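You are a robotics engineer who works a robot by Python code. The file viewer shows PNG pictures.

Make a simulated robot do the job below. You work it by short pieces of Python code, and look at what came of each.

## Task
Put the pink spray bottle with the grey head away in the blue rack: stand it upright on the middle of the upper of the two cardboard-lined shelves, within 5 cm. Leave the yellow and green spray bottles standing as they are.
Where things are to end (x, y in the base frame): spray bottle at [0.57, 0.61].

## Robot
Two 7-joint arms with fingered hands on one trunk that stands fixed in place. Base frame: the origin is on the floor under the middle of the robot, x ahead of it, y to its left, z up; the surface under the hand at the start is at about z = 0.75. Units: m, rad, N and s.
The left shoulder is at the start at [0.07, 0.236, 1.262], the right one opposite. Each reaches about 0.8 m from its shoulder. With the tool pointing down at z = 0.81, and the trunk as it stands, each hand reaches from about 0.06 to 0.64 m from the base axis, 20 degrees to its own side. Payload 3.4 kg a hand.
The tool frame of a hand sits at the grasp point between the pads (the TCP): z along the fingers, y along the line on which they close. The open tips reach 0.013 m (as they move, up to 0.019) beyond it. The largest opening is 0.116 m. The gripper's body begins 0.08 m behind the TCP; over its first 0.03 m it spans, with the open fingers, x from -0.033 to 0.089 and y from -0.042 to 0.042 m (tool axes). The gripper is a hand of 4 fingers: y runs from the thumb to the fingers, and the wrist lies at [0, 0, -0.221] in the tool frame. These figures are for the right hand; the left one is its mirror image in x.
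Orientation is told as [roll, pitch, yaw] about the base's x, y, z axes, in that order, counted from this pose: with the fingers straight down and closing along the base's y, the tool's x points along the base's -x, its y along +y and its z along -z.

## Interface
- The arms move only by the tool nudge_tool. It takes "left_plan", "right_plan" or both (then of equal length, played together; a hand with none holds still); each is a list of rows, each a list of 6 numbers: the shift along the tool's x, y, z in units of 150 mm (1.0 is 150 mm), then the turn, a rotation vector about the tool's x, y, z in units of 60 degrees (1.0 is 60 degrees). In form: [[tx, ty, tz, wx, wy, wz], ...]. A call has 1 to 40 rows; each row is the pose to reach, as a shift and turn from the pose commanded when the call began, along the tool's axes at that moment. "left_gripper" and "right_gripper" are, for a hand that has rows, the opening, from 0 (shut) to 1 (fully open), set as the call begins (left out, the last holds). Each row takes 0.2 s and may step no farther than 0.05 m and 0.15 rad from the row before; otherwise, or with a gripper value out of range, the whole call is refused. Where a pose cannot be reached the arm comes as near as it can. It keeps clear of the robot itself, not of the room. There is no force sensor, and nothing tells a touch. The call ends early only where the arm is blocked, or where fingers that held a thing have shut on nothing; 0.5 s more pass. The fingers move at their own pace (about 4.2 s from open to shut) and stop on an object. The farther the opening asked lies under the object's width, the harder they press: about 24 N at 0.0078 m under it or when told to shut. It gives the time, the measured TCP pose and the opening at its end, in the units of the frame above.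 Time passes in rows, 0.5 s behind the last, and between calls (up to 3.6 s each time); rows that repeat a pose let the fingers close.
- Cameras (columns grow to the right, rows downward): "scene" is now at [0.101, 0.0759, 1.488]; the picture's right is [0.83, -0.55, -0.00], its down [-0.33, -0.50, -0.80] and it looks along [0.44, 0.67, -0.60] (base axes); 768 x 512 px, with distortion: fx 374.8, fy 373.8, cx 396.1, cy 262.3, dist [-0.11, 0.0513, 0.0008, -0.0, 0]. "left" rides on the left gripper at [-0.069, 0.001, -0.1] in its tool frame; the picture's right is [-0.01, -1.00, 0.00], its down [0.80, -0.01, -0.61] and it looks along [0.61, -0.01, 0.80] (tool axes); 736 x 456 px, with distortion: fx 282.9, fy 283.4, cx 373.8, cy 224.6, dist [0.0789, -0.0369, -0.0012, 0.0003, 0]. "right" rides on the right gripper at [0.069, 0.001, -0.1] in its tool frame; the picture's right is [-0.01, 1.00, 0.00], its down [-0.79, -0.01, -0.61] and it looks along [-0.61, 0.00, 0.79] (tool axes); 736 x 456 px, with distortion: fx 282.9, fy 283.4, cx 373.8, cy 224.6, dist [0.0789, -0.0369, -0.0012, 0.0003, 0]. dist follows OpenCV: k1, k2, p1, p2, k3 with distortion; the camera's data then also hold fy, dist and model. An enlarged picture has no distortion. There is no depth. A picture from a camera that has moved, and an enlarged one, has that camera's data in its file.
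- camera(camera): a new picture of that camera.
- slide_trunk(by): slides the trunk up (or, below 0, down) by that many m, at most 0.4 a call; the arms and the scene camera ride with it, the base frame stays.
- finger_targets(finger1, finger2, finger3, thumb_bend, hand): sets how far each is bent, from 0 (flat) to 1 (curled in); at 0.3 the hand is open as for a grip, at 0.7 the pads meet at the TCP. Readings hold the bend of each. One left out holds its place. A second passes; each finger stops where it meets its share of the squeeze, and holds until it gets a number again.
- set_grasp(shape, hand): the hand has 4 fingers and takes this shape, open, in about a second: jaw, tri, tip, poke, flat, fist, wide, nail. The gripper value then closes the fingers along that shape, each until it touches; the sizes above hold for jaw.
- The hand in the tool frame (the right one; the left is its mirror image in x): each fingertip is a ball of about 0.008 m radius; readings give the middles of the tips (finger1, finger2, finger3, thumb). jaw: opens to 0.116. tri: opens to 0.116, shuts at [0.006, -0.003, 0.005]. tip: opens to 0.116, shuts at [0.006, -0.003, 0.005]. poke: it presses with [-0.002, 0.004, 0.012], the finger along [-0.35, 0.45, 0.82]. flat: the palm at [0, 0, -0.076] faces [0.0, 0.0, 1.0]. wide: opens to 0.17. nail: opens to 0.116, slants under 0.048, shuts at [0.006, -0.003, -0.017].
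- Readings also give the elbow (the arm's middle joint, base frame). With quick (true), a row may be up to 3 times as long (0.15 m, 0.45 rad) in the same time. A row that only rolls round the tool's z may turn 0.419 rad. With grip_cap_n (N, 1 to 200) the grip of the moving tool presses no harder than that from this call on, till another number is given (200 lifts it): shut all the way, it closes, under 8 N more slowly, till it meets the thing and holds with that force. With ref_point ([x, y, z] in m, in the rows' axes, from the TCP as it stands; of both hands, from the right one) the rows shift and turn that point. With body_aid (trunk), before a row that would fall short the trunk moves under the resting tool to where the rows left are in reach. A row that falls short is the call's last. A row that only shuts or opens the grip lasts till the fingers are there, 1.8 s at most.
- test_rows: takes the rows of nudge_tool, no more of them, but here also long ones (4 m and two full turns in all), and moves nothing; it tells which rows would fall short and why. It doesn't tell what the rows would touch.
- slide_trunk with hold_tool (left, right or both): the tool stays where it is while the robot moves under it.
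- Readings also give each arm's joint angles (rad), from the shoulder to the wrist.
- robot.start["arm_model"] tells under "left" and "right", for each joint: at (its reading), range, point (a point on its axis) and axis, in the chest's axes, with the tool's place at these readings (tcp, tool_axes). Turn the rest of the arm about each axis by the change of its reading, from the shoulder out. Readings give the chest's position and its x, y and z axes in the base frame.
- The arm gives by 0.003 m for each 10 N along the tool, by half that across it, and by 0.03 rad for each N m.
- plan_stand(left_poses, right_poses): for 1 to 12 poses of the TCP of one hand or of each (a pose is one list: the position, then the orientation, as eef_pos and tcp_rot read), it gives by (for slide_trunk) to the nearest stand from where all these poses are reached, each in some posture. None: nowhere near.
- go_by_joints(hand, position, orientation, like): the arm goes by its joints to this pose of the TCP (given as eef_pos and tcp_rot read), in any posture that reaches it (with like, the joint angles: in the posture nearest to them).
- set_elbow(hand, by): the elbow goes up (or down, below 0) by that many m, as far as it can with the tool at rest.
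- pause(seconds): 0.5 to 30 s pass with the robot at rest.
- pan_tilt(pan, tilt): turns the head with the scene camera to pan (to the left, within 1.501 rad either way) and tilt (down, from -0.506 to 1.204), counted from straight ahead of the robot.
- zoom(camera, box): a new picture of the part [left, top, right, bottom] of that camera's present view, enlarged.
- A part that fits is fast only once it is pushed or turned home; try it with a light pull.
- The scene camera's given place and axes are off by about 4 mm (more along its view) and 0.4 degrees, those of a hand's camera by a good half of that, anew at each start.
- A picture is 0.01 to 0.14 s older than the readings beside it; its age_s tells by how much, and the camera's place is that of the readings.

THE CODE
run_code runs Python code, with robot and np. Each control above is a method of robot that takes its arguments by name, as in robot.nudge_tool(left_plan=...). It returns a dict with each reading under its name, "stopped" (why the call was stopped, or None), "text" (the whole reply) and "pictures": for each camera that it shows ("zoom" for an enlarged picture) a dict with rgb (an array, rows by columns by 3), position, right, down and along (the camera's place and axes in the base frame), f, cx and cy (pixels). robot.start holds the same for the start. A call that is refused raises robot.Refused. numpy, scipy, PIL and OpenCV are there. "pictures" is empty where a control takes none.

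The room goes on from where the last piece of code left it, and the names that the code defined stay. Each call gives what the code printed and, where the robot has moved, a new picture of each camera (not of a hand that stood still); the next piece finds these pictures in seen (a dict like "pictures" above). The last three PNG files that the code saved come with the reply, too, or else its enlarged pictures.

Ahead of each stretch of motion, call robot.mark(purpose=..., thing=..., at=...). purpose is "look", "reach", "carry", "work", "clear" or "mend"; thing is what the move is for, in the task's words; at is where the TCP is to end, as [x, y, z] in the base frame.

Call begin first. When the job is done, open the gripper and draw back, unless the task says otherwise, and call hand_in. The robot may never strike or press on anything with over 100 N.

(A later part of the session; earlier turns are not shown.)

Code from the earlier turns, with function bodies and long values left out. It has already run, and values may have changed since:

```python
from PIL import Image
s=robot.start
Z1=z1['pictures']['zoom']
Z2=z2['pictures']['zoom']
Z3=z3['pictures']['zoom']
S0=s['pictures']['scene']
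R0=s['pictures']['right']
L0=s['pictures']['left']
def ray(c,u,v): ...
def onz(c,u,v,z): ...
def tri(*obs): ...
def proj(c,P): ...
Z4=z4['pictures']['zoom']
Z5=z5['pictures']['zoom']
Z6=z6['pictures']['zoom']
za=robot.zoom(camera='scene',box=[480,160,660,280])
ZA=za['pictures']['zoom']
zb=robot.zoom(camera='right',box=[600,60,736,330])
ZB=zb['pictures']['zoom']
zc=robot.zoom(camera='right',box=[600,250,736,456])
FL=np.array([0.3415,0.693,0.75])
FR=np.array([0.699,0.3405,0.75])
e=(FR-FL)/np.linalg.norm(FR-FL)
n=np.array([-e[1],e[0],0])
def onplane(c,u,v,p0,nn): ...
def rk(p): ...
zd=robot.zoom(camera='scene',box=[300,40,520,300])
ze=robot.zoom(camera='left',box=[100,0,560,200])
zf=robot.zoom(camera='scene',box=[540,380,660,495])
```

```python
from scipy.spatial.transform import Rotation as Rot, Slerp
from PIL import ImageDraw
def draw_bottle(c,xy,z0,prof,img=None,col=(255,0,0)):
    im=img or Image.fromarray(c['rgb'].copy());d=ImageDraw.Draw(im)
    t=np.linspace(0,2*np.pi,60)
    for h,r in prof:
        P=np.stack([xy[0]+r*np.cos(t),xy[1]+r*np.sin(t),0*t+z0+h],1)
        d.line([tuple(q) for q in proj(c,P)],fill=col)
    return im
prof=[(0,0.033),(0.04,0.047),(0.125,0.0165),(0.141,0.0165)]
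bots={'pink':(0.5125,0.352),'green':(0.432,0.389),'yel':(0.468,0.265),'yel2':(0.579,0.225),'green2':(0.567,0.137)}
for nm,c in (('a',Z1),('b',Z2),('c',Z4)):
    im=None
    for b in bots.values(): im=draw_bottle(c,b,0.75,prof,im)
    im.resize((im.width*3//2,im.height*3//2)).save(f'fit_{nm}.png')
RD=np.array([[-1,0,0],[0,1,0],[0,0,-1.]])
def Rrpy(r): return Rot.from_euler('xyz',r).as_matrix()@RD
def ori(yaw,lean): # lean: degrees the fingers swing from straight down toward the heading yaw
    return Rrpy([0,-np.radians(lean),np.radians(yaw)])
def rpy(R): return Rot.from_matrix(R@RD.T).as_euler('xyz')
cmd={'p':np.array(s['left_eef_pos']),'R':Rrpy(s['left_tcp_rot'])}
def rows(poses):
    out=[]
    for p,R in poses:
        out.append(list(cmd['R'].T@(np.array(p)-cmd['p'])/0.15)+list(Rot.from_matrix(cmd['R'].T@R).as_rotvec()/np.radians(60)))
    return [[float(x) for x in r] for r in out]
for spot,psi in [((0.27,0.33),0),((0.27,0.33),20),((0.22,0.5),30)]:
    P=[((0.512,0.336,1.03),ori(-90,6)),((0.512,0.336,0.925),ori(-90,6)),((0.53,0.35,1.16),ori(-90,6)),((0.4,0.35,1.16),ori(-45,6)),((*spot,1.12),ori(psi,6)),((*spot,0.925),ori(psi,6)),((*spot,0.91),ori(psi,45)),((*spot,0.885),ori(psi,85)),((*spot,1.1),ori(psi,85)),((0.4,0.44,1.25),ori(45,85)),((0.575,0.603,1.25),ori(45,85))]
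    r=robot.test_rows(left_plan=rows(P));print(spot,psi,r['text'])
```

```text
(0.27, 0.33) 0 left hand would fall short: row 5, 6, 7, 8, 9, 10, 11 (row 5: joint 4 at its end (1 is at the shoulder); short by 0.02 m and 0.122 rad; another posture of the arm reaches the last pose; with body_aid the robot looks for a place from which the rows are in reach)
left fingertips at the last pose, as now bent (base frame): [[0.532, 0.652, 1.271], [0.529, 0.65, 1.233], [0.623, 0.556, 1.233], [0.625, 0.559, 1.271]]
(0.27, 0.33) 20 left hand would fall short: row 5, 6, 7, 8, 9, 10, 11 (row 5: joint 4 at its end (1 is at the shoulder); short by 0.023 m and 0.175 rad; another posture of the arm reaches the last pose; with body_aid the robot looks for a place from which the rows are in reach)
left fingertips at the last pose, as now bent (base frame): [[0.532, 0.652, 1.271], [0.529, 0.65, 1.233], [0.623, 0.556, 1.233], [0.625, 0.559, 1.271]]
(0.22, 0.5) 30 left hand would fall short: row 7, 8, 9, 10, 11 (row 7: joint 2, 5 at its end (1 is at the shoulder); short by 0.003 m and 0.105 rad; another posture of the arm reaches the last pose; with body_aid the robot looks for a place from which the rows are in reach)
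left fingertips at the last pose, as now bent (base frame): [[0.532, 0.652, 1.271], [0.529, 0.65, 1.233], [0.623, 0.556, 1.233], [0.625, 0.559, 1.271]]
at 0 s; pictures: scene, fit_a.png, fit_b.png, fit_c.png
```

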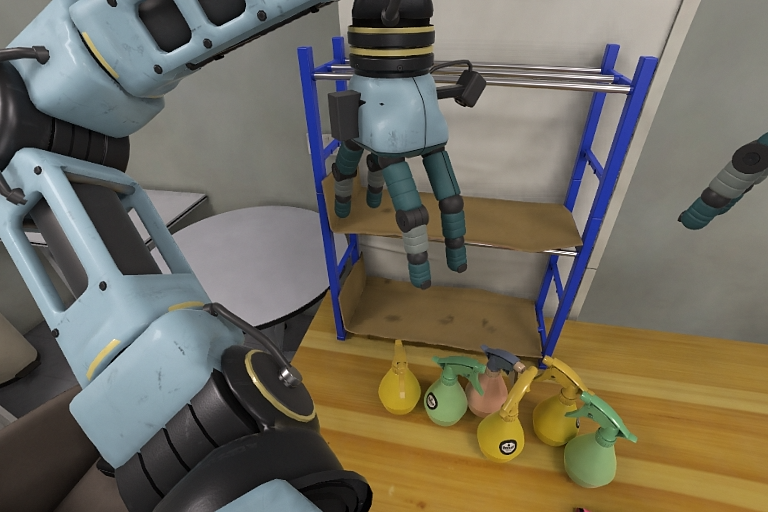

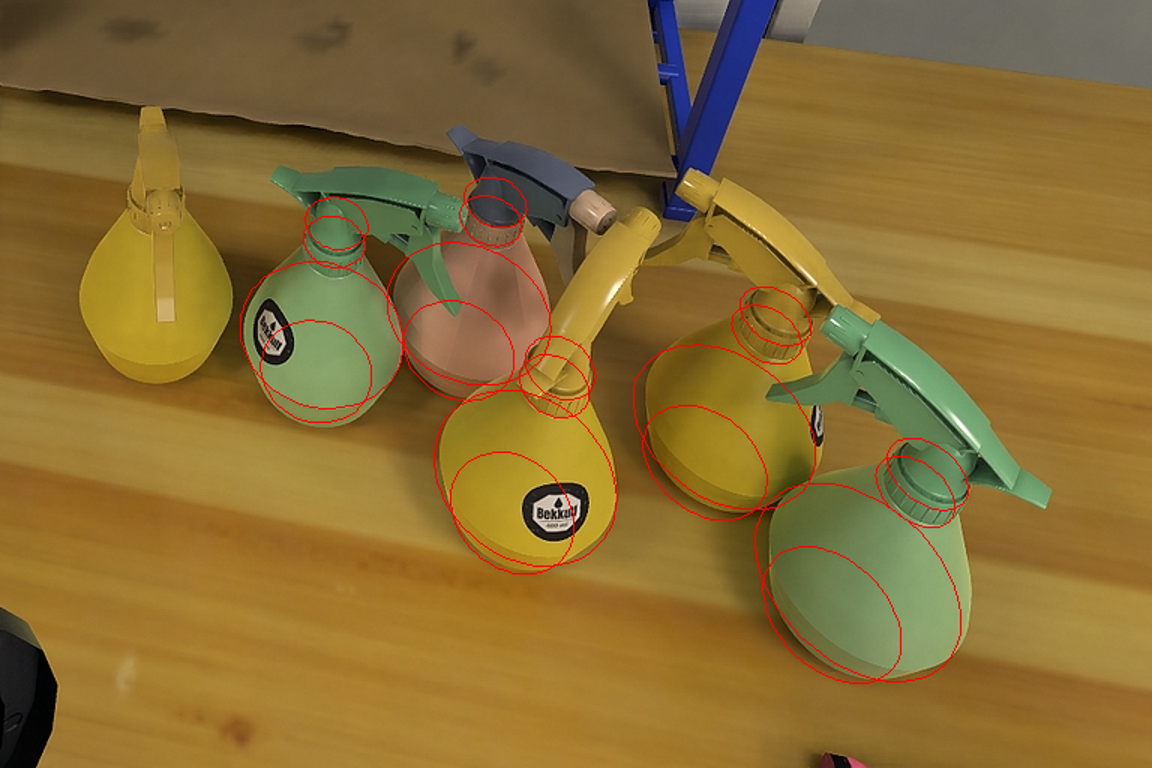

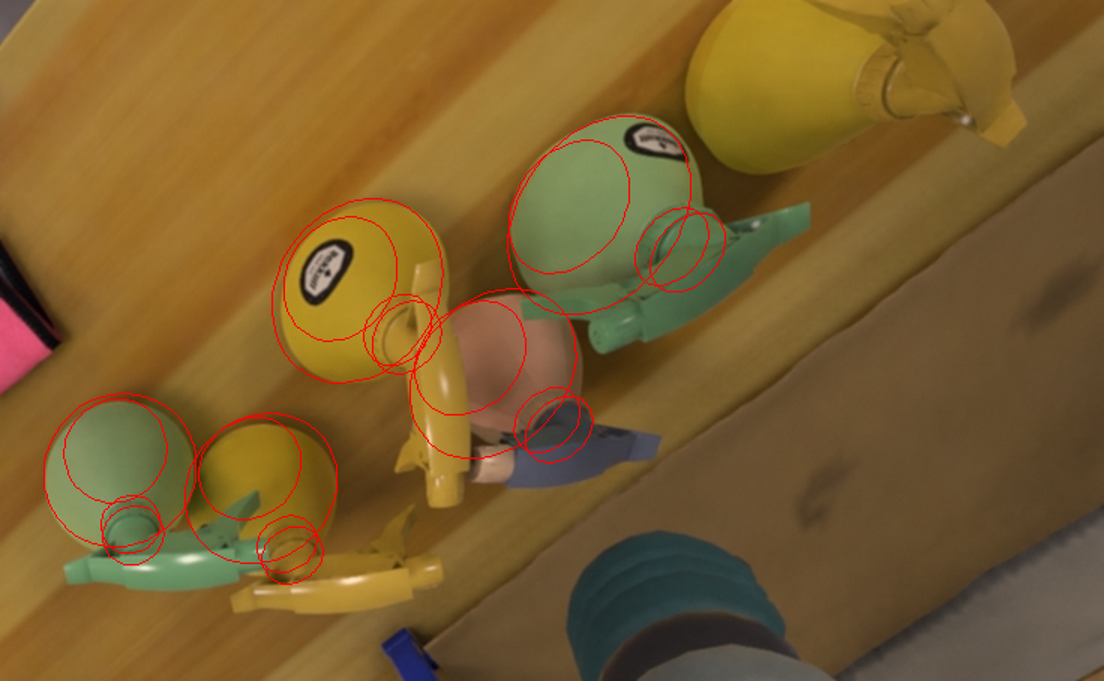

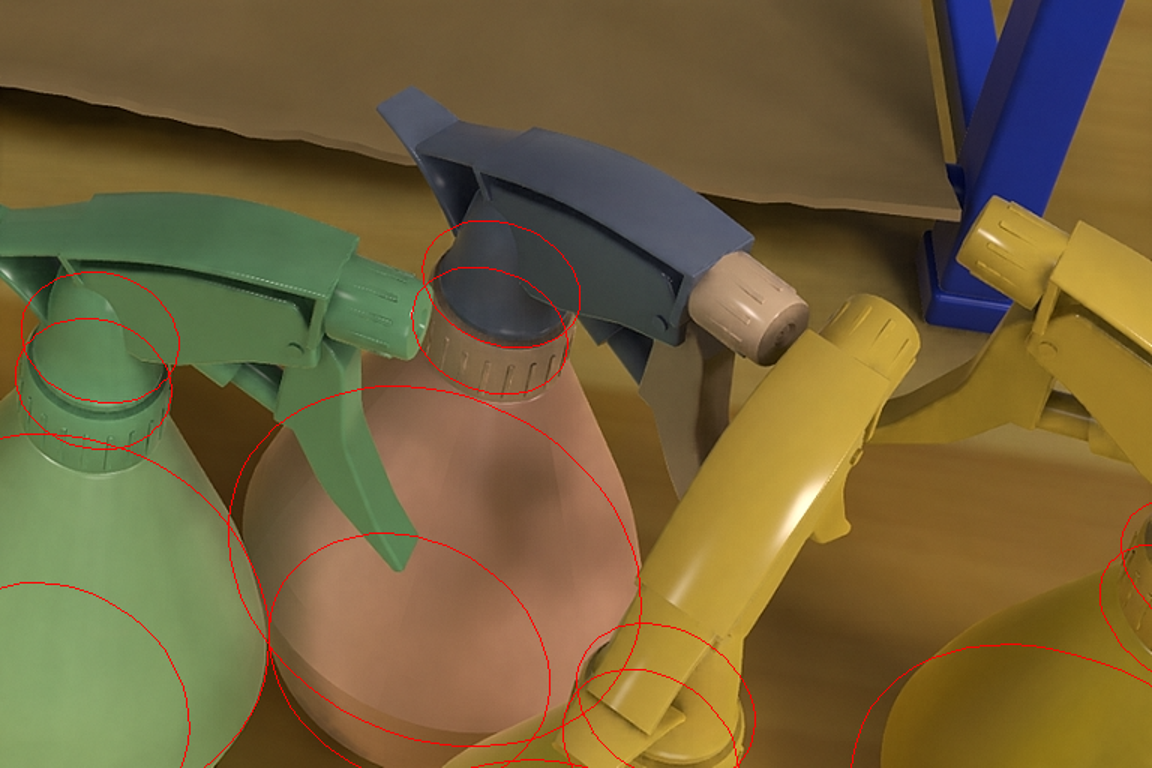

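```python
AM=s['arm_model']['left']
q0=np.array(AM['at']);rng=np.array(AM['range']);pts=np.array(AM['point']);axs=np.array(AM['axis']);axs/=np.linalg.norm(axs,axis=1)[:,None]
CP=np.array(s['chest position']);CA=np.array(s['chest axes']).T
def fk(q,dz=0):
    R=np.eye(3);t=np.zeros(3);P=[];A=[]
    for i in range(7):
        P.append(R@pts[i]+t);A.append(R@axs[i])
        Ri=Rot.from_rotvec(axs[i]*(q[i]-q0[i])).as_matrix()
        t=t+R@(pts[i]-Ri@pts[i]);R=R@Ri
    o=CP+[0,0,dz]
    return CA@(R@AM['tcp']+t)+o,CA@R@np.array(AM['tool_axes']).T,np.array(P)@CA.T+o,np.array(A)@CA.T
print(fk(q0)[0],fk(q0)[2].round(3))
def ik(q,p,R,dz=0,it=8):
    q=q.copy()
    for _ in range(it):
        pp,RR,P,A=fk(q,dz)
        er=np.r_[p-pp,0.2*Rot.from_matrix(R@RR.T).as_rotvec()]
        if np.linalg.norm(er)<3e-4:break
        J=np.r_[np.cross(A,pp-P).T,0.2*A.T]
        m=np.minimum(q-rng[:,0],rng[:,1]-q);W=np.diag(np.clip(m/0.5,0.05,1))
        q=np.clip(q+W@J.T@np.linalg.solve(J@W@J.T+1e-5*np.eye(6),er),rng[:,0],rng[:,1])
    return q,np.linalg.norm(er)
def sim(P,q,dz=0,verbose=True):
    p,R=fk(q,dz)[:2];mm=9;me=0
    for p1,R1 in P:
        sl=Slerp([0,1],Rot.from_matrix([R,R1]))
        for t in np.linspace(0,1,9)[1:]:
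            q,er=ik(q,p+(np.array(p1)-p)*t,sl(t).as_matrix(),dz);me=max(me,er)
        m=np.minimum(q-rng[:,0],rng[:,1]-q);mm=min(mm,m.min())
        if verbose:print(np.round(p1,3),q.round(2),'el',fk(q,dz)[2][3].round(2),'m',m.min().round(2),m.argmin()+1,round(er,4))
        p,R=np.array(p1),R1
    return mm,me
def plan(spot,psi,lean=80):
    return [((0.512,0.336,1.03),ori(-90,6)),((0.512,0.336,0.925),ori(-90,6)),((0.53,0.35,1.16),ori(-90,6)),((0.4,(0.35+spot[1])/2,1.16),ori((psi-90)/2,6)),((*spot,1.06),ori(psi,6)),((*spot,0.925),ori(psi,6)),((*spot,0.91),ori(psi,45)),((*spot,0.885),ori(psi,lean)),((spot[0]+0.08,spot[1]+0.05,1.12),ori((psi+45)/2,lean)),((0.44,0.47,1.25),ori(45,lean)),((0.575,0.603,1.25),ori(45,lean))]
for spot in [(0.35,0.2),(0.33,0.27),(0.29,0.35),(0.22,0.5),(0.24,0.6)]:
    print(spot,rk(np.array([*spot,0.75])))
    for psi in (-45,-20,0,20,45,70):
        r=robot.test_rows(left_plan=rows(plan(spot,psi)))
        print('  ',psi,np.round(sim(plan(spot,psi),q0,verbose=False),3),r['text'][:170].replace('\n',' '))
```

```text
[0.25425404 0.32058732 1.31355539] [[0.07  0.169 1.264]
 [0.07  0.236 1.264]
 [0.048 0.306 1.302]
 [0.017 0.464 1.409]
 [0.095 0.431 1.463]
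 [0.254 0.32  1.535]
 [0.254 0.32  1.48 ]]
(0.35, 0.2) [ 0.352 -0.345  0.75 ]
   -45 [0.    0.237] left hand would fall short: row 9, 10, 11 (row 9: joint 4 at its end (1 is at the shoulder); short by 0.1 m and 0.332 rad; another posture of the arm reaches the last pos
   -20 [0.    0.512] left hand would fall short: row 7, 8, 9, 10, 11 (row 7: joint 4 at its end (1 is at the shoulder); short by 0.005 m and 0.297 rad; another posture of the arm reaches the 
   0 [0.    0.353] left hand would fall short: row 7, 8, 9, 10, 11 (row 7: joint 1, 4 at its end (1 is at the shoulder); short by 0.007 m and 0.332 rad; another posture of the arm reaches t
   20 [0.    0.401] left hand would fall short: row 7, 8, 9, 10, 11 (row 7: joint 1, 2, 4 at its end (1 is at the shoulder); short by 0.008 m and 0.314 rad; another posture of the arm reache
   45 [0.    0.341] left hand would fall short: row 7, 8, 9, 10, 11 (row 7: joint 1, 2 at its end (1 is at the shoulder); short by 0.011 m and 0.436 rad; another posture of the arm reaches t
   70 [0.    0.319] left hand would fall short: row 7, 8, 9, 10 (row 7: joint 1, 2 at its end (1 is at the shoulder); short by 0.012 m and 0.541 rad; another posture of the arm reaches the l
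(0.33, 0.27) [ 0.289 -0.309  0.75 ]
   -45 [0.    0.153] left hand would fall short: row 9, 10, 11 (row 9: joint 4 at its end (1 is at the shoulder); short by 0.079 m and 0.262 rad; another posture of the arm reaches the last p
   -20 [0.    0.222] left hand would fall short: row 7, 8, 9, 10, 11 (row 7: joint 4 at its end (1 is at the shoulder); short by 0.008 m and 0.401 rad; another posture of the arm reaches the 
   0 [0.    0.365] left hand would fall short: row 7, 8, 9, 10, 11 (row 7: joint 4 at its end (1 is at the shoulder); short by 0.01 m and 0.489 rad; another posture of the arm reaches the l
   20 [0.    0.345] left hand would fall short: row 7, 8, 9, 10, 11 (row 7: joint 4 at its end (1 is at the shoulder); short by 0.011 m and 0.506 rad; another posture of the arm reaches the 
   45 [0.    0.296] left hand would fall short: row 7, 8, 9, 10, 11 (row 7: joint 1, 2, 4 at its end (1 is at the shoulder); short by 0.006 m and 0.209 rad; another posture of the arm reache
   70 [0.    0.277] left hand would fall short: row 7, 8, 9, 10 (row 7: joint 1, 2 at its end (1 is at the shoulder); short by 0.006 m and 0.279 rad; another posture of the arm reaches the l
(0.29, 0.35) [ 0.204 -0.28   0.75 ]
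   -45 [0.    0.116] left hand would fall short: row 8, 9, 10, 11 (row 8: joint 7 at its end (1 is at the shoulder); short by 0.017 m and 0.419 rad; another posture of the arm reaches the las
   -20 [0.    0.157] left hand would fall short: row 6, 9, 10, 11 (row 6: joint 4 at its end (1 is at the shoulder); short by 0.133 m and 0.0 rad; another posture of the arm reaches the last 
   0 [0.    0.205] left hand would fall short: row 5, 6, 7, 8, 9, 10, 11 (row 5: joint 4 at its end (1 is at the shoulder); short by 0.01 m and 0.052 rad; another posture of the arm reaches
   20 [0.   0.29] left hand would fall short: row 5, 6, 7, 8, 9, 10, 11 (row 5: joint 4 at its end (1 is at the shoulder); short by 0.013 m and 0.07 rad; another posture of the arm reaches
   45 [0.    0.269] left hand would fall short: row 5, 6, 7, 8, 9, 10, 11 (row 5: joint 4 at its end (1 is at the shoulder); short by 0.014 m and 0.105 rad; another posture of the arm reache
   70 [0.    0.091] left hand would fall short: row 5, 6, 8, 9, 10, 11 (row 5: joint 4 at its end (1 is at the shoulder); short by 0.008 m and 0.07 rad; another posture of the arm reaches th
(0.22, 0.5) [ 0.049 -0.223  0.75 ]
   -45 [0.    0.112] left hand would fall short: row 7, 8, 9, 10, 11 (row 7: joint 7 at its end (1 is at the shoulder); short by 0.005 m and 0.157 rad; another posture of the arm reaches the 
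   -20 [0.    0.073] left hand would fall short: row 8, 9, 10, 11 (row 8: joint 7 at its end (1 is at the shoulder); short by 0.018 m and 0.436 rad; another posture of the arm reaches the las
   0 [0.    0.086] left hand would fall short: row 8, 9, 10, 11 (row 8: joint 7 at its end (1 is at the shoulder); short by 0.012 m and 0.279 rad; another posture of the arm reaches the las
   20 [0.    0.104] left hand would fall short: row 8, 9, 10, 11 (row 8: the arm would meet the robot's body; short by 0.01 m and 0.244 rad; another posture of the arm reaches the last pose;
   45 [0.   0.15] left hand would fall short: row 7, 8, 9, 10, 11 (row 7: joint 2, 5 at its end (1 is at the shoulder); short by 0.005 m and 0.157 rad; another posture of the arm reaches t
   70 [0.    0.241] left hand would fall short: row 7, 8, 9, 10, 11 (row 7: joint 4, 5 at its end (1 is at the shoulder); short by 0.004 m and 0.14 rad; another posture of the arm reaches th
(0.24, 0.6) [-0.007 -0.137  0.75 ]
   -45 [0.   0.22] left hand would fall short: row 7, 8, 9, 10, 11 (row 7: joint 7 at its end (1 is at the shoulder); short by 0.009 m and 0.401 rad; another posture of the arm reaches the 
   -20 [0.  0.1] left hand would fall short: row 8, 9, 10, 11 (row 8: joint 7 at its end (1 is at the shoulder); short by 0.02 m and 0.524 rad; another posture of the arm reaches the last
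   0 [0.   0.06] left hand would fall short: row 8, 9, 10, 11 (row 8: joint 7 at its end (1 is at the shoulder); short by 0.012 m and 0.262 rad; another posture of the arm reaches the las
   20 [0.    0.049] left hand would fall short: row 10 (row 10: joint 4 at its end (1 is at the shoulder); short by 0.125 m and 0.122 rad; another posture of the arm reaches the last pose; w
   45 [0.    0.065] left hand would fall short: row 10, 11 (row 10: joint 5 at its end (1 is at the shoulder); short by 0.171 m and 0.017 rad; another posture of the arm reaches the last pos
   70 [0.    0.168] left hand would fall short: row 7, 8, 9, 10 (row 7: joint 5 at its end (1 is at the shoulder); short by 0.001 m and 0.052 rad; another posture of the arm reaches the last
at 0 s; pictures: scene
```

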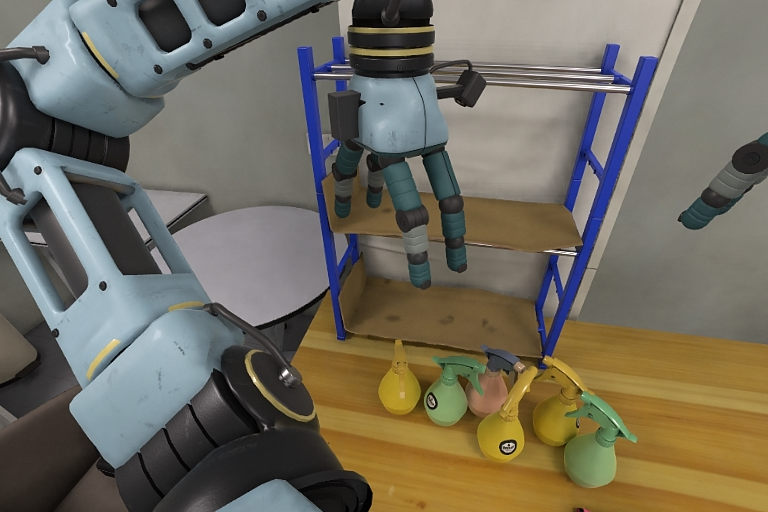

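```python
def plan2(spot,psi,dz,lean=80,mid=None):
    A=[((0.512,0.336,1.03),ori(-90,6)),((0.512,0.336,0.925),ori(-90,6))]
    B=[((0.53,0.35,1.16),ori(-90,6)),((0.4,(0.35+spot[1])/2,1.16),ori((psi-90)/2,6)),((*spot,1.06),ori(psi,6)),((*spot,0.925),ori(psi,6)),((*spot,0.91),ori(psi,45)),((*spot,0.885),ori(psi,lean)),((spot[0]+0.02,spot[1]+0.02,1.0),ori(psi,lean)),((spot[0]*0.5+0.22,spot[1]*0.5+0.24,1.14),ori((psi+45)/2,lean)),((0.44,0.48,1.25),ori(45,lean)),((0.575,0.603,1.25),ori(45,lean))]
    return A+[(np.array(p)-[0,0,dz],R) for p,R in B]
for dz in (0.16,):
  for spot in [(0.33,0.27),(0.28,0.35),(0.25,0.43),(0.22,0.5),(0.24,0.58)]:
    print(dz,spot,rk(np.array([*spot,0.75])))
    for psi in (-20,0,20,45,65):
        r=robot.test_rows(left_plan=rows(plan2(spot,psi,dz)))
        print('  ',psi,np.round(sim(plan2(spot,psi,dz),q0,verbose=False),3),r['text'][:150].replace('\n',' '))
print(r.keys())
```

```text
0.16 (0.33, 0.27) [ 0.289 -0.309  0.75 ]
   -20 [0.    0.242] left hand would fall short: row 6, 7, 8, 9, 10, 11, 12 (row 6: joint 1, 2 at its end (1 is at the shoulder); short by 0.056 m and 0.0 rad; another pos
   0 [0.    0.794] left hand would fall short: row 6, 7, 8, 9, 10, 11, 12 (row 6: joint 1, 2 at its end (1 is at the shoulder); short by 0.057 m and 0.0 rad; another pos
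   20 [0.    0.893] left hand would fall short: row 6, 7, 8, 9, 10, 11, 12 (row 6: joint 1, 2 at its end (1 is at the shoulder); short by 0.061 m and 0.0 rad; another pos
   45 [0.    0.691] left hand would fall short: row 6, 7, 8, 9, 10, 11 (row 6: joint 1, 2 at its end (1 is at the shoulder); short by 0.066 m and 0.0 rad; another posture
   65 [0.    0.622] left hand would fall short: row 6, 7, 8, 9, 10, 11 (row 6: joint 1, 2 at its end (1 is at the shoulder); short by 0.068 m and 0.0 rad; another posture
0.16 (0.28, 0.35) [ 0.197 -0.287  0.75 ]
   -20 [0. 0.] every row is in reach left fingertips at the last pose, as now bent (base frame): [[0.533, 0.653, 1.11], [0.528, 0.649, 1.073], [0.622, 0.555, 1.073],
   0 [0.    0.167] left hand would fall short: row 11, 12 (row 11: the arm would meet the robot's body; short by 0.138 m and 0.384 rad; another posture of the arm reache
   20 [0.    0.167] left hand would fall short: row 7, 8, 9, 10, 11, 12 (row 7: joint 5 at its end (1 is at the shoulder); short by 0.01 m and 0.489 rad; another posture 
   45 [0.    0.185] left hand would fall short: row 6, 7, 8, 9, 10, 11 (row 6: joint 1 at its end (1 is at the shoulder); short by 0.036 m and 0.0 rad; another posture of
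   65 [0.    0.761] left hand would fall short: row 6, 7, 8, 9, 10, 11 (row 6: joint 1 at its end (1 is at the shoulder); short by 0.038 m and 0.0 rad; another posture of
0.16 (0.25, 0.43) [ 0.12  -0.252  0.75 ]
   -20 [0.   0.29] left hand would fall short: row 7, 8, 9, 10 (row 7: joint 5 at its end (1 is at the shoulder); short by 0.01 m and 0.471 rad; another posture of the a
   0 [0.    0.269] left hand would fall short: row 7, 8, 9, 10, 11, 12 (row 7: joint 5 at its end (1 is at the shoulder); short by 0.012 m and 0.489 rad; another posture
   20 [0.    0.167] left hand would fall short: row 7, 8, 9, 10, 11, 12 (row 7: joint 5 at its end (1 is at the shoulder); short by 0.011 m and 0.524 rad; another posture
   45 [0.    0.229] left hand would fall short: row 7, 8, 9, 10, 11, 12 (row 7: joint 5 at its end (1 is at the shoulder); short by 0.011 m and 0.471 rad; another posture
   65 [0.    0.176] left hand would fall short: row 7, 8, 9, 10, 11, 12 (row 7: joint 5 at its end (1 is at the shoulder); short by 0.009 m and 0.401 rad; another posture
0.16 (0.22, 0.5) [ 0.049 -0.223  0.75 ]
   -20 [0.    0.896] left hand would fall short: row 7, 8, 9, 10, 11 (row 7: the arm can't take that pose from this posture; short by 0.012 m and 0.541 rad; another postur
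   0 [0.    0.274] left hand would fall short: row 7, 8, 9, 10, 11, 12 (row 7: joint 5 at its end (1 is at the shoulder); short by 0.012 m and 0.506 rad; another posture
   20 [0.    0.001] left hand would fall short: row 7, 8, 9, 10, 11, 12 (row 7: joint 5 at its end (1 is at the shoulder); short by 0.011 m and 0.541 rad; another posture
   45 [0.    0.285] left hand would fall short: row 7, 8, 9, 10, 11, 12 (row 7: joint 5 at its end (1 is at the shoulder); short by 0.012 m and 0.506 rad; another posture
   65 [0.    0.203] left hand would fall short: row 7, 8, 9, 10, 11, 12 (row 7: joint 5 at its end (1 is at the shoulder); short by 0.01 m and 0.419 rad; another posture 
0.16 (0.24, 0.58) [ 0.007 -0.152  0.75 ]
   -20 [0.    0.805] left hand would fall short: row 7, 8, 9, 10, 11 (row 7: joint 7 at its end (1 is at the shoulder); short by 0.012 m and 0.541 rad; another posture of 
   0 [0.    0.434] left hand would fall short: row 7, 8, 9, 10 (row 7: joint 7 at its end (1 is at the shoulder); short by 0.01 m and 0.454 rad; another posture of the a
   20 [0.    0.305] left hand would fall short: row 7, 8, 9, 10, 11, 12 (row 7: the arm can't take that pose from this posture; short by 0.011 m and 0.524 rad; another po
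   45 [0.    0.167] left hand would fall short: row 7, 8, 9, 10, 11, 12 (row 7: joint 5 at its end (1 is at the shoulder); short by 0.009 m and 0.419 rad; another posture
   65 [0.   0.21] left hand would fall short: row 7, 8, 9, 10, 11, 12 (row 7: joint 5 at its end (1 is at the shoulder); short by 0.008 m and 0.314 rad; another posture
dict_keys(['stopped', 'text', 'left hand would fall short', 'left fingertips at the last pose, as now bent (base frame)', 'pictures'])
at 0 s; pictures: scene
```

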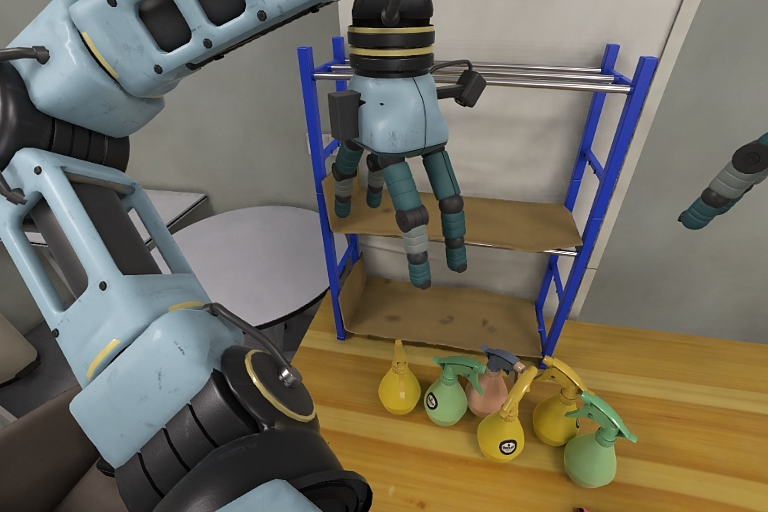

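```python
sim(plan2((0.28,0.35),-20,0.16),q0);print()
sim(plan2((0.22,0.5),20,0.16),q0);print()
sim(plan2((0.24,0.58),30,0.0),q0);print()
print(fk(np.zeros(7))[2].round(3),fk(np.zeros(7))[3].round(2),fk(np.zeros(7))[1].round(2))
```

```text
[0.512 0.336 1.03 ] [-0.96  2.26  0.63  1.51 -1.03  1.15 -2.82] el [0.24 0.44 1.35] m 0.18 7 0.0001
[0.512 0.336 0.925] [-1.15  2.4   0.48  1.43 -0.91  0.86 -2.91] el [0.27 0.41 1.33] m 0.0 1 0.0002
[0.53 0.35 1.  ] [-1.08  2.31  0.64  1.38 -0.99  1.11 -2.91] el [0.25 0.43 1.34] m 0.08 1 0.0001
[0.4  0.35 1.  ] [-0.48  1.82  0.23  2.06 -1.45  1.14 -1.98] el [0.13 0.5  1.32] m 0.45 4 0.0001
[0.28 0.35 0.9 ] [-0.83  0.92  0.43  2.39 -2.23  1.46 -1.5 ] el [-0.03  0.46  1.14] m 0.12 4 0.0
[0.28  0.35  0.765] [-0.62  0.87 -0.04  2.01 -2.46  1.14 -1.54] el [-0.01  0.44  1.1 ] m 0.4 5 0.0
[0.28 0.35 0.75] [-0.96  0.94 -0.07  1.82 -2.19 -0.05 -1.87] el [-0.05  0.46  1.15] m 0.19 1 0.0001
[0.28  0.35  0.725] [-0.42  0.74 -0.66  0.99 -2.57 -1.11 -1.48] el [0.   0.41 1.06] m 0.29 5 0.0
[0.3  0.37 0.84] [-0.88  1.12 -0.35  1.63 -2.28 -0.96 -1.64] el [-0.01  0.48  1.16] m 0.27 1 0.0
[0.36  0.415 0.98 ] [-1.11  2.12 -0.38  2.3  -0.84 -1.72 -1.95] el [0.2  0.48 1.3 ] m 0.04 1 0.0
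[0.44 0.48 1.09] [-0.63  2.4  -0.21  2.38  0.19 -1.56 -1.98] el [0.21 0.43 1.41] m 0.14 4 0.0
[0.575 0.603 1.09 ] [-0.86  2.38 -0.1   1.66  0.19 -1.01 -2.04] el [0.24 0.43 1.37] m 0.18 2 0.0

[0.512 0.336 1.03 ] [-0.96  2.26  0.63  1.51 -1.03  1.15 -2.82] el [0.24 0.44 1.35] m 0.18 7 0.0001
[0.512 0.336 0.925] [-1.15  2.4   0.48  1.43 -0.91  0.86 -2.91] el [0.27 0.41 1.33] m 0.0 1 0.0002
[0.53 0.35 1.  ] [-1.08  2.31  0.64  1.38 -0.99  1.11 -2.91] el [0.25 0.43 1.34] m 0.08 1 0.0001
[0.4   0.425 1.   ] [-0.43  1.45  0.36  1.94 -1.67  1.44 -1.86] el [0.08 0.51 1.23] m 0.57 6 0.0
[0.22 0.5  0.9 ] [-0.86  0.53  0.86  2.17 -2.23  1.58 -1.48] el [-0.09  0.39  1.1 ] m 0.29 1 0.0
[0.22  0.5   0.765] [-0.75  0.5   0.53  1.82 -2.41  1.23 -1.55] el [-0.07  0.38  1.08] m 0.4 1 0.0
[0.22 0.5  0.75] [-0.98  0.28  0.46  1.75 -2.06  0.2  -2.07] el [-0.13  0.32  1.1 ] m 0.17 1 0.0
[0.22  0.5   0.725] [-0.64  0.55 -0.25  0.97 -2.23 -1.08 -1.55] el [-0.05  0.37  1.06] m 0.51 1 0.0
[0.24 0.52 0.84] [-1.12  0.72  0.08  1.62 -2.   -0.88 -1.76] el [-0.1   0.42  1.15] m 0.03 1 0.0
[0.33 0.49 0.98] [-1.07  0.34  0.42  2.29 -1.13 -0.49 -2.94] el [-0.14  0.34  1.12] m 0.07 7 0.0003
[0.44 0.48 1.09] [-0.71  1.28  0.24  2.38 -0.35 -1.47 -3.  ] el [0.04 0.5  1.19] m 0.01 7 0.0
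[0.575 0.603 1.09 ] [ 0.48  1.32 -0.73  1.66 -0.17 -1.02 -3.  ] el [0.13 0.5  1.2 ] m 0.0 7 0.0002

[0.512 0.336 1.03 ] [-0.96  2.26  0.63  1.51 -1.03  1.15 -2.82] el [0.24 0.44 1.35] m 0.18 7 0.0001
[0.512 0.336 0.925] [-1.15  2.4   0.48  1.43 -0.91  0.86 -2.91] el [0.27 0.41 1.33] m 0.0 1 0.0002
[0.53 0.35 1.16] [-0.85  2.29  0.81  1.3  -0.99  1.51 -2.88] el [0.23 0.43 1.38] m 0.12 7 0.0
[0.4   0.465 1.16 ] [-0.07  1.57  0.44  1.78 -1.46  1.82 -1.87] el [0.1  0.51 1.27] m 0.18 6 0.0001
[0.24 0.58 1.06] [-0.69  0.85  1.23  1.98 -1.99  2.   -1.38] el [-0.02  0.46  1.13] m 0.0 6 0.0
[0.24  0.58  0.925] [-0.43  0.51  0.96  1.9  -2.44  1.85 -1.64] el [-0.01  0.39  1.05] m 0.15 6 0.0
[0.24 0.58 0.91] [-0.48 -0.07  1.15  2.12 -2.35  1.13 -2.09] el [-0.05  0.24  1.01] m 0.33 2 0.0
[0.24  0.58  0.885] [-0.14 -0.33  1.49  1.76 -1.57  0.97 -3.  ] el [0.04 0.18 1.  ] m 0.0 7 0.0406
[0.26 0.6  1.  ] [-0.24 -0.25  1.39  2.09 -1.79  0.91 -2.71] el [0.01 0.2  1.  ] m 0.15 2 0.0
[0.34 0.53 1.14] [-0.02 -0.36  1.07  2.51 -2.67  1.04 -2.07] el [0.08 0.16 1.  ] m 0.0 4 0.0578
[0.44 0.48 1.25] [-1.15  1.37  1.29  2.51 -2.86  1.56 -0.14] el [0.05 0.51 1.24] m 0.0 1 0.0133
[0.575 0.603 1.25 ] [-1.15  1.67  1.19  1.77 -2.86  1.08 -0.14] el [0.12 0.51 1.28] m 0.0 5 0.004

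[[0.07  0.169 1.264]
 [0.07  0.236 1.264]
 [0.07  0.236 1.182]
 [0.098 0.236 0.99 ]
 [0.07  0.236 0.893]
 [0.07  0.236 0.687]
 [0.07  0.236 0.632]] [[ 0. -1.  0.]
 [ 1.  0.  0.]
 [-0.  0.  1.]
 [ 0. -1.  0.]
 [ 0.  0.  1.]
 [ 0. -1.  0.]
 [-0.  0.  1.]] [[-0.  1.  0.]
 [ 1.  0. -0.]
 [-0.  0. -1.]]
at 0 s; pictures: none, as the robot has not moved
```

```python
FLIP=np.diag([-1.,-1,1])
def orf(yaw,lean): return ori(yaw,lean)@FLIP
def plan3(spot,psi,dz,lean=75):
    A=[((0.4,0.33,1.17),ori(45,0)),((0.512,0.336,1.03),orf(-90,0)),((0.512,0.336,0.925),orf(-90,0))]
    B=[((0.525,0.355,1.15),orf(-90,0)),((0.4,(0.35+spot[1])/2,1.15),orf((psi-90)/2,0)),((*spot,1.06),orf(psi,0)),((*spot,0.925),orf(psi,0)),((*spot,0.91),orf(psi,40)),((*spot,0.885),orf(psi,lean)),((spot[0]+0.02,spot[1]+0.02,1.0),orf(psi,lean)),((spot[0]*0.5+0.22,spot[1]*0.5+0.24,1.14),orf((psi+45)/2,lean)),((0.45,0.49,1.25),orf(45,lean)),((0.575,0.603,1.25),orf(45,lean))]
    return A+[(np.array(p)-[0,0,dz],R) for p,R in B]
for dz in (0.08,0.16):
  for spot in [(0.31,0.31),(0.28,0.35),(0.25,0.43),(0.22,0.5)]:
    print(dz,spot,rk(np.array([*spot,0.75])))
    for psi in (-45,-20,0,20,45):
        r=robot.test_rows(left_plan=rows(plan3(spot,psi,dz)))
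        print('  ',psi,np.round(sim(plan3(spot,psi,dz),q0,verbose=False),3),r['text'][:140].split('\n')[0])
```

```text
0.08 (0.31, 0.31) [ 0.246 -0.295  0.75 ]
   -45 [0.    0.093] left hand would fall short: row 12 (row 12: joint 2, 5 at its end (1 is at the shoulder); short by 0.099 m and 3.421 rad; another posture of
   -20 [0.    0.271] left hand would fall short: row 8, 9, 10, 11, 12, 13 (row 8: joint 5 at its end (1 is at the shoulder); short by 0.006 m and 0.349 rad; anot
   0 [0.    0.149] left hand would fall short: row 8, 9, 10, 11, 12, 13 (row 8: joint 1, 5, 7 at its end (1 is at the shoulder); short by 0.008 m and 0.454 rad
   20 [0.    0.316] left hand would fall short: row 6, 7, 8, 9, 10, 11, 12, 13 (row 6: joint 7 at its end (1 is at the shoulder); short by 0.013 m and 0.489 rad
   45 [0.    0.497] left hand would fall short: row 8, 9, 10, 11, 12, 13 (row 8: joint 1, 2 at its end (1 is at the shoulder); short by 0.01 m and 0.454 rad; an
0.08 (0.28, 0.35) [ 0.197 -0.287  0.75 ]
   -45 [0.033 0.045] left hand would fall short: row 12 (row 12: joint 2, 5 at its end (1 is at the shoulder); short by 0.096 m and 3.403 rad; another posture of
   -20 [0.    0.173] left hand would fall short: row 8, 9, 10, 11, 12, 13 (row 8: joint 5 at its end (1 is at the shoulder); short by 0.006 m and 0.367 rad; anot
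   0 [0.    0.296] left hand would fall short: row 8, 9, 10, 11, 12, 13 (row 8: joint 5, 7 at its end (1 is at the shoulder); short by 0.009 m and 0.506 rad; a
   20 [0.    0.452] left hand would fall short: row 6, 7, 8, 9, 10, 11, 12, 13 (row 6: joint 7 at its end (1 is at the shoulder); short by 0.018 m and 0.646 rad
   45 [0.    0.491] left hand would fall short: row 6, 7, 8, 9, 10, 11, 12, 13 (row 6: joint 7 at its end (1 is at the shoulder); short by 0.006 m and 0.209 rad
0.08 (0.25, 0.43) [ 0.12  -0.252  0.75 ]
   -45 [0.    0.029] every row is in reach
   -20 [0.   0.06] left hand would fall short: row 11, 12, 13 (row 11: joint 2, 5 at its end (1 is at the shoulder); short by 0.101 m and 3.613 rad; another po
   0 [0.    0.206] left hand would fall short: row 11, 12, 13 (row 11: joint 2, 5 at its end (1 is at the shoulder); short by 0.093 m and 3.438 rad; another po
   20 [0.    0.059] left hand would fall short: row 6, 7, 8, 9, 10, 11, 12, 13 (row 6: joint 7 at its end (1 is at the shoulder); short by 0.033 m and 0.977 rad
   45 [0.    0.058] left hand would fall short: row 6, 7, 8, 9, 10, 11, 12, 13 (row 6: joint 7 at its end (1 is at the shoulder); short by 0.02 m and 0.576 rad;
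0.08 (0.22, 0.5) [ 0.049 -0.223  0.75 ]
   -45 [0.    0.018] every row is in reach
   -20 [0.   0.13] left hand would fall short: row 9, 10, 11, 12 (row 9: joint 2, 3 at its end (1 is at the shoulder); short by 0.014 m and 0.401 rad; another 
   0 [0.    0.035] left hand would fall short: row 11, 12, 13 (row 11: joint 2, 5 at its end (1 is at the shoulder); short by 0.095 m and 3.299 rad; another po
   20 [0.    0.043] left hand would fall short: row 6, 7, 8, 9, 10, 11, 12 (row 6: joint 7 at its end (1 is at the shoulder); short by 0.051 m and 1.222 rad; an
   45 [0.    0.046] left hand would fall short: row 6, 7, 8, 9, 10, 11, 12, 13 (row 6: joint 7 at its end (1 is at the shoulder); short by 0.035 m and 0.838 rad
0.16 (0.31, 0.31) [ 0.246 -0.295  0.75 ]
   -45 [0.    0.197] left hand would fall short: row 7, 8, 9, 10, 12, 13 (row 7: joint 1 at its end (1 is at the shoulder); short by 0.042 m and 0.0 rad; another
   -20 [0.  0.8] left hand would fall short: row 7, 8, 9, 10, 11 (row 7: joint 1, 2 at its end (1 is at the shoulder); short by 0.042 m and 0.0 rad; another 
   0 [0.    0.367] left hand would fall short: row 7, 8, 9, 10, 11 (row 7: joint 1, 7 at its end (1 is at the shoulder); short by 0.045 m and 0.0 rad; another 
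   20 [0.    0.345] left hand would fall short: row 6, 7, 8, 9, 10, 11, 12, 13 (row 6: joint 2, 7 at its end (1 is at the shoulder); short by 0.003 m and 0.157 
   45 [0.    0.704] left hand would fall short: row 7, 8, 9, 10, 11 (row 7: joint 1, 2 at its end (1 is at the shoulder); short by 0.045 m and 0.0 rad; another 
0.16 (0.28, 0.35) [ 0.197 -0.287  0.75 ]
   -45 [0.    0.585] left hand would fall short: row 7, 8, 9, 12, 13 (row 7: joint 1 at its end (1 is at the shoulder); short by 0.029 m and 0.0 rad; another pos
   -20 [0.    0.186] left hand would fall short: row 7, 8, 9, 11 (row 7: joint 1 at its end (1 is at the shoulder); short by 0.029 m and 0.0 rad; another posture
   0 [0.    0.273] left hand would fall short: row 7, 8, 9, 10, 11 (row 7: joint 1, 7 at its end (1 is at the shoulder); short by 0.029 m and 0.0 rad; another 
   20 [0.    0.186] left hand would fall short: row 6, 7, 8, 9, 10, 11, 12, 13 (row 6: joint 2, 7 at its end (1 is at the shoulder); short by 0.001 m and 0.052 
   45 [0.    0.451] left hand would fall short: row 7, 8, 9, 10, 11 (row 7: joint 1 at its end (1 is at the shoulder); short by 0.031 m and 0.0 rad; another pos
0.16 (0.25, 0.43) [ 0.12  -0.252  0.75 ]
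   -45 [0.    0.015] left hand would fall short: row 12, 13 (row 12: joint 2, 5 at its end (1 is at the shoulder); short by 0.088 m and 3.176 rad; another postur
   -20 [0.    0.061] left hand would fall short: row 11, 12 (row 11: joint 2, 5 at its end (1 is at the shoulder); short by 0.025 m and 0.942 rad; another postur
   0 [0.    0.061] left hand would fall short: row 11, 12, 13 (row 11: joint 1, 5 at its end (1 is at the shoulder); short by 0.15 m and 5.568 rad; another pos
   20 [0.    0.061] left hand would fall short: row 6, 7, 8, 9, 10, 11, 12, 13 (row 6: joint 7 at its end (1 is at the shoulder); short by 0.028 m and 0.838 rad
   45 [0.    0.081] left hand would fall short: row 6, 8, 9, 10, 11, 12, 13 (row 6: joint 7 at its end (1 is at the shoulder); short by 0.014 m and 0.384 rad; a
0.16 (0.22, 0.5) [ 0.049 -0.223  0.75 ]
   -45 [0.   0.83] left hand would fall short: row 9, 10 (row 9: the arm is stretched; short by 0.01 m and 0.279 rad; another posture of the arm reaches the la
   -20 [0.    0.186] left hand would fall short: row 11 (row 11: joint 5 at its end (1 is at the shoulder); short by 0.138 m and 4.747 rad; another posture of th
   0 [0.    0.014] left hand would fall short: row 11, 12, 13 (row 11: joint 2, 5 at its end (1 is at the shoulder); short by 0.086 m and 3.072 rad; another po
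   20 [0.    0.015] left hand would fall short: row 6, 7, 8, 9, 10, 11, 12, 13 (row 6: joint 7 at its end (1 is at the shoulder); short by 0.047 m and 1.152 rad
   45 [0.    0.022] left hand would fall short: row 6, 7, 8, 9, 10, 11, 12, 13 (row 6: joint 7 at its end (1 is at the shoulder); short by 0.032 m and 0.733 rad
at 0 s; pictures: scene
```

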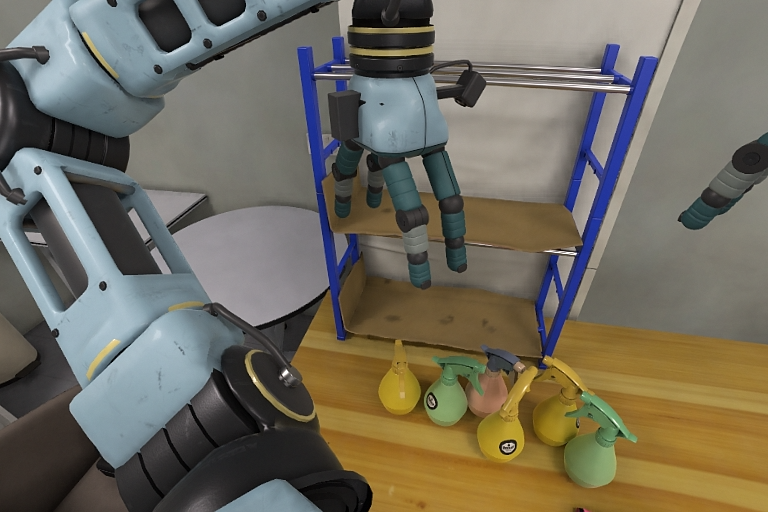

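```python
import time
KK=[np.array([[0,-a[2],a[1]],[a[2],0,-a[0]],[-a[1],a[0],0]]) for a in axs];K2=[k@k for k in KK];I3=np.eye(3);TA=np.array(AM['tool_axes']).T;TC=np.array(AM['tcp'])
def fk(q,dz=0):
    R=CA;t=CP+np.array([0.0026,0.003,dz-0.003]);P=np.empty((7,3));A=np.empty((7,3));d=q-q0;sn=np.sin(d);cs=1-np.cos(d)
    for i in range(7):
        P[i]=R@pts[i]+t;A[i]=R@axs[i]
        R=R@(I3+sn[i]*KK[i]+cs[i]*K2[i]);t=P[i]-R@pts[i]
    return R@TC+t,R@TA,P,A
def plan4(flip,spot,psi,pp,lean=78,dz=0):
    o=orf if flip else ori
    h=np.array([np.cos(np.radians(pp)),np.sin(np.radians(pp))]);T=np.array([0.575,0.603]);pre=T-h*0.18/(h@n[:2])
    A=[((0.4,0.33,1.17),ori(45 if flip else -45,0)),((0.512,0.336,1.03),o(-90,0)),((0.512,0.336,0.925),o(-90,0))]
    sp=np.array(spot)
    B=[((0.525,0.355,1.15),o(-90,0)),((spot[0]+0.05,spot[1]-0.02,1.14),o(psi*0.8-18,0)),((*spot,1.06),o(psi,0)),((*spot,0.925),o(psi,0)),((*spot,0.91),o(psi,40)),((*spot,0.885),o(psi,lean)),((*(sp*0.9+pre*0.1),1.05),o(psi*0.85+pp*0.15,lean)),((*pre,1.25),o(psi*0.2+pp*0.8,lean)),((*T,1.25),o(pp,lean))]
    return A+[(np.array(p)-[0,0,dz],R) for p,R in B]
t0=time.time()
for flip in (0,1):
  for spot in [(0.25,0.43),(0.22,0.48),(0.22,0.54)]:
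    for psi in (-60,-45,-30,-10):
      for pp in (20,):
        P=plan4(flip,spot,psi,pp)
        r=robot.test_rows(left_plan=rows(P))
        print(flip,spot,psi,pp,np.round(sim(P,q0,verbose=False),3),r['text'][:140].split('\n')[0])
print(time.time()-t0)
sim(plan4(1,(0.22,0.48),-45,20),q0)
```

```text
0 (0.25, 0.43) -60 20 [0.  0.1] left hand would fall short: row 8, 9, 10 (row 8: joint 7 at its end (1 is at the shoulder); short by 0.002 m and 0.087 rad; another posture 
0 (0.25, 0.43) -45 20 [0.    0.077] left hand would fall short: row 9, 10 (row 9: joint 7 at its end (1 is at the shoulder); short by 0.02 m and 0.559 rad; another posture of t
0 (0.25, 0.43) -30 20 [0.    0.065] left hand would fall short: row 9, 10 (row 9: joint 7 at its end (1 is at the shoulder); short by 0.015 m and 0.401 rad; another posture of 
0 (0.25, 0.43) -10 20 [0.    0.058] left hand would fall short: row 11, 12 (row 11: joint 2 at its end (1 is at the shoulder); short by 0.147 m and 0.227 rad; another posture o
0 (0.22, 0.48) -60 20 [0.    0.134] left hand would fall short: row 8, 9, 10, 11 (row 8: joint 1, 7 at its end (1 is at the shoulder); short by 0.006 m and 0.279 rad; another p
0 (0.22, 0.48) -45 20 [0.    0.096] left hand would fall short: row 8, 9, 10 (row 8: joint 7 at its end (1 is at the shoulder); short by 0.001 m and 0.052 rad; another posture 
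0 (0.22, 0.48) -30 20 [0.    0.074] left hand would fall short: row 9, 10 (row 9: joint 7 at its end (1 is at the shoulder); short by 0.018 m and 0.506 rad; another posture of 
0 (0.22, 0.48) -10 20 [0.    0.057] left hand would fall short: row 9, 10 (row 9: joint 7 at its end (1 is at the shoulder); short by 0.012 m and 0.314 rad; another posture of 
0 (0.22, 0.54) -60 20 [0.    0.193] left hand would fall short: row 8, 9, 10, 11 (row 8: joint 7 at its end (1 is at the shoulder); short by 0.009 m and 0.471 rad; another post
0 (0.22, 0.54) -45 20 [0.   0.13] left hand would fall short: row 8, 9, 10, 11 (row 8: joint 7 at its end (1 is at the shoulder); short by 0.004 m and 0.192 rad; another post
0 (0.22, 0.54) -30 20 [0.    0.089] left hand would fall short: row 9, 10, 11 (row 9: joint 2, 7 at its end (1 is at the shoulder); short by 0.025 m and 0.663 rad; another post
0 (0.22, 0.54) -10 20 [0.    0.059] left hand would fall short: row 9, 10 (row 9: joint 7 at its end (1 is at the shoulder); short by 0.013 m and 0.332 rad; another posture of 
1 (0.25, 0.43) -60 20 [0.043 0.   ] left hand would fall short: row 11, 12 (row 11: joint 4 at its end (1 is at the shoulder); short by 0.064 m and 1.449 rad; another posture o
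1 (0.25, 0.43) -45 20 [0.    0.026] left hand would fall short: row 11, 12 (row 11: joint 4 at its end (1 is at the shoulder); short by 0.059 m and 1.361 rad; another posture o
1 (0.25, 0.43) -30 20 [0.    0.024] left hand would fall short: row 9, 11, 12 (row 9: joint 2, 3 at its end (1 is at the shoulder); short by 0.005 m and 0.105 rad; another post
1 (0.25, 0.43) -10 20 [0.    0.098] left hand would fall short: row 11 (row 11: joint 2, 5 at its end (1 is at the shoulder); short by 0.167 m and 3.979 rad; another posture of
1 (0.22, 0.48) -60 20 [0. 0.] left hand would fall short: row 11, 12 (row 11: joint 4 at its end (1 is at the shoulder); short by 0.065 m and 1.449 rad; another posture o
1 (0.22, 0.48) -45 20 [0.    0.004] left hand would fall short: row 11, 12 (row 11: joint 4 at its end (1 is at the shoulder); short by 0.059 m and 1.344 rad; another posture o
1 (0.22, 0.48) -30 20 [0.003 0.023] left hand would fall short: row 11, 12 (row 11: joint 4 at its end (1 is at the shoulder); short by 0.056 m and 1.309 rad; another posture o
1 (0.22, 0.48) -10 20 [0.    0.048] left hand would fall short: row 9, 11, 12 (row 9: joint 2, 3 at its end (1 is at the shoulder); short by 0.007 m and 0.209 rad; another post
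1 (0.22, 0.54) -60 20 [0.    0.123] left hand would fall short: row 9, 11, 12 (row 9: joint 6 at its end (1 is at the shoulder); short by 0.003 m and 0.087 rad; another posture
1 (0.22, 0.54) -45 20 [0.    0.002] left hand would fall short: row 11, 12 (row 11: joint 4 at its end (1 is at the shoulder); short by 0.057 m and 1.292 rad; another posture o
1 (0.22, 0.54) -30 20 [0.   0.01] left hand would fall short: row 11, 12 (row 11: joint 4 at its end (1 is at the shoulder); short by 0.051 m and 1.222 rad; another posture o
1 (0.22, 0.54) -10 20 [0.    0.028] left hand would fall short: row 11, 12 (row 11: joint 4 at its end (1 is at the shoulder); short by 0.046 m and 1.117 rad; another posture o
53.56139945983887
[0.4  0.33 1.17] [-0.14  2.23  0.26  1.99 -0.94  1.39 -0.29] el [0.12 0.45 1.43] m 0.34 2 0.0
[0.512 0.336 1.03 ] [-0.82  2.45  0.39  1.56 -0.9   1.04  0.34] el [0.25 0.4  1.39] m 0.11 2 0.0
[0.512 0.336 0.925] [-1.09  2.5   0.39  1.49 -0.94  0.82  0.35] el [0.28 0.39 1.34] m 0.06 1 0.0002
[0.525 0.355 1.15 ] [-0.67  2.44  0.47  1.39 -0.84  1.36  0.24] el [0.23 0.4  1.42] m 0.12 2 0.0
[0.27 0.46 1.14] [ 0.67  2.4  -0.72  2.2  -0.99  1.32  0.64] el [-0.03  0.44  1.42] m 0.17 2 0.0
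[0.22 0.48 1.06] [ 0.74  2.46 -1.1   2.32 -1.17  1.08  0.71] el [-0.05  0.43  1.41] m 0.11 2 0.0
[0.22  0.48  0.925] [ 0.47  2.15 -1.29  2.24 -1.54  0.7   0.94] el [0.02 0.48 1.38] m 0.28 4 0.0
[0.22 0.48 0.91] [ 1.25  2.22 -2.07  1.87 -0.58  0.77 -0.35] el [-0.07  0.47  1.29] m 0.35 2 0.0
[0.22  0.48  0.885] [ 2.27  2.44 -2.57  1.16 -0.59  1.54 -0.62] el [-0.06  0.43  1.11] m 0.0 3 0.0001
[0.237 0.485 1.05 ] [ 1.52  2.47 -2.09  1.79 -0.12  1.21 -0.51] el [-0.13  0.43  1.26] m 0.1 2 0.0
[0.388 0.535 1.25 ] [ 1.14  2.53 -1.3   2.3   0.4   0.09 -0.14] el [-0.11  0.42  1.35] m 0.04 2 0.0
[0.575 0.603 1.25 ] [ 0.66  1.77 -0.68  1.73  0.59 -0.42 -0.39] el [0.07 0.51 1.3 ] m 0.78 4 0.0001
at 0 s; pictures: scene
```

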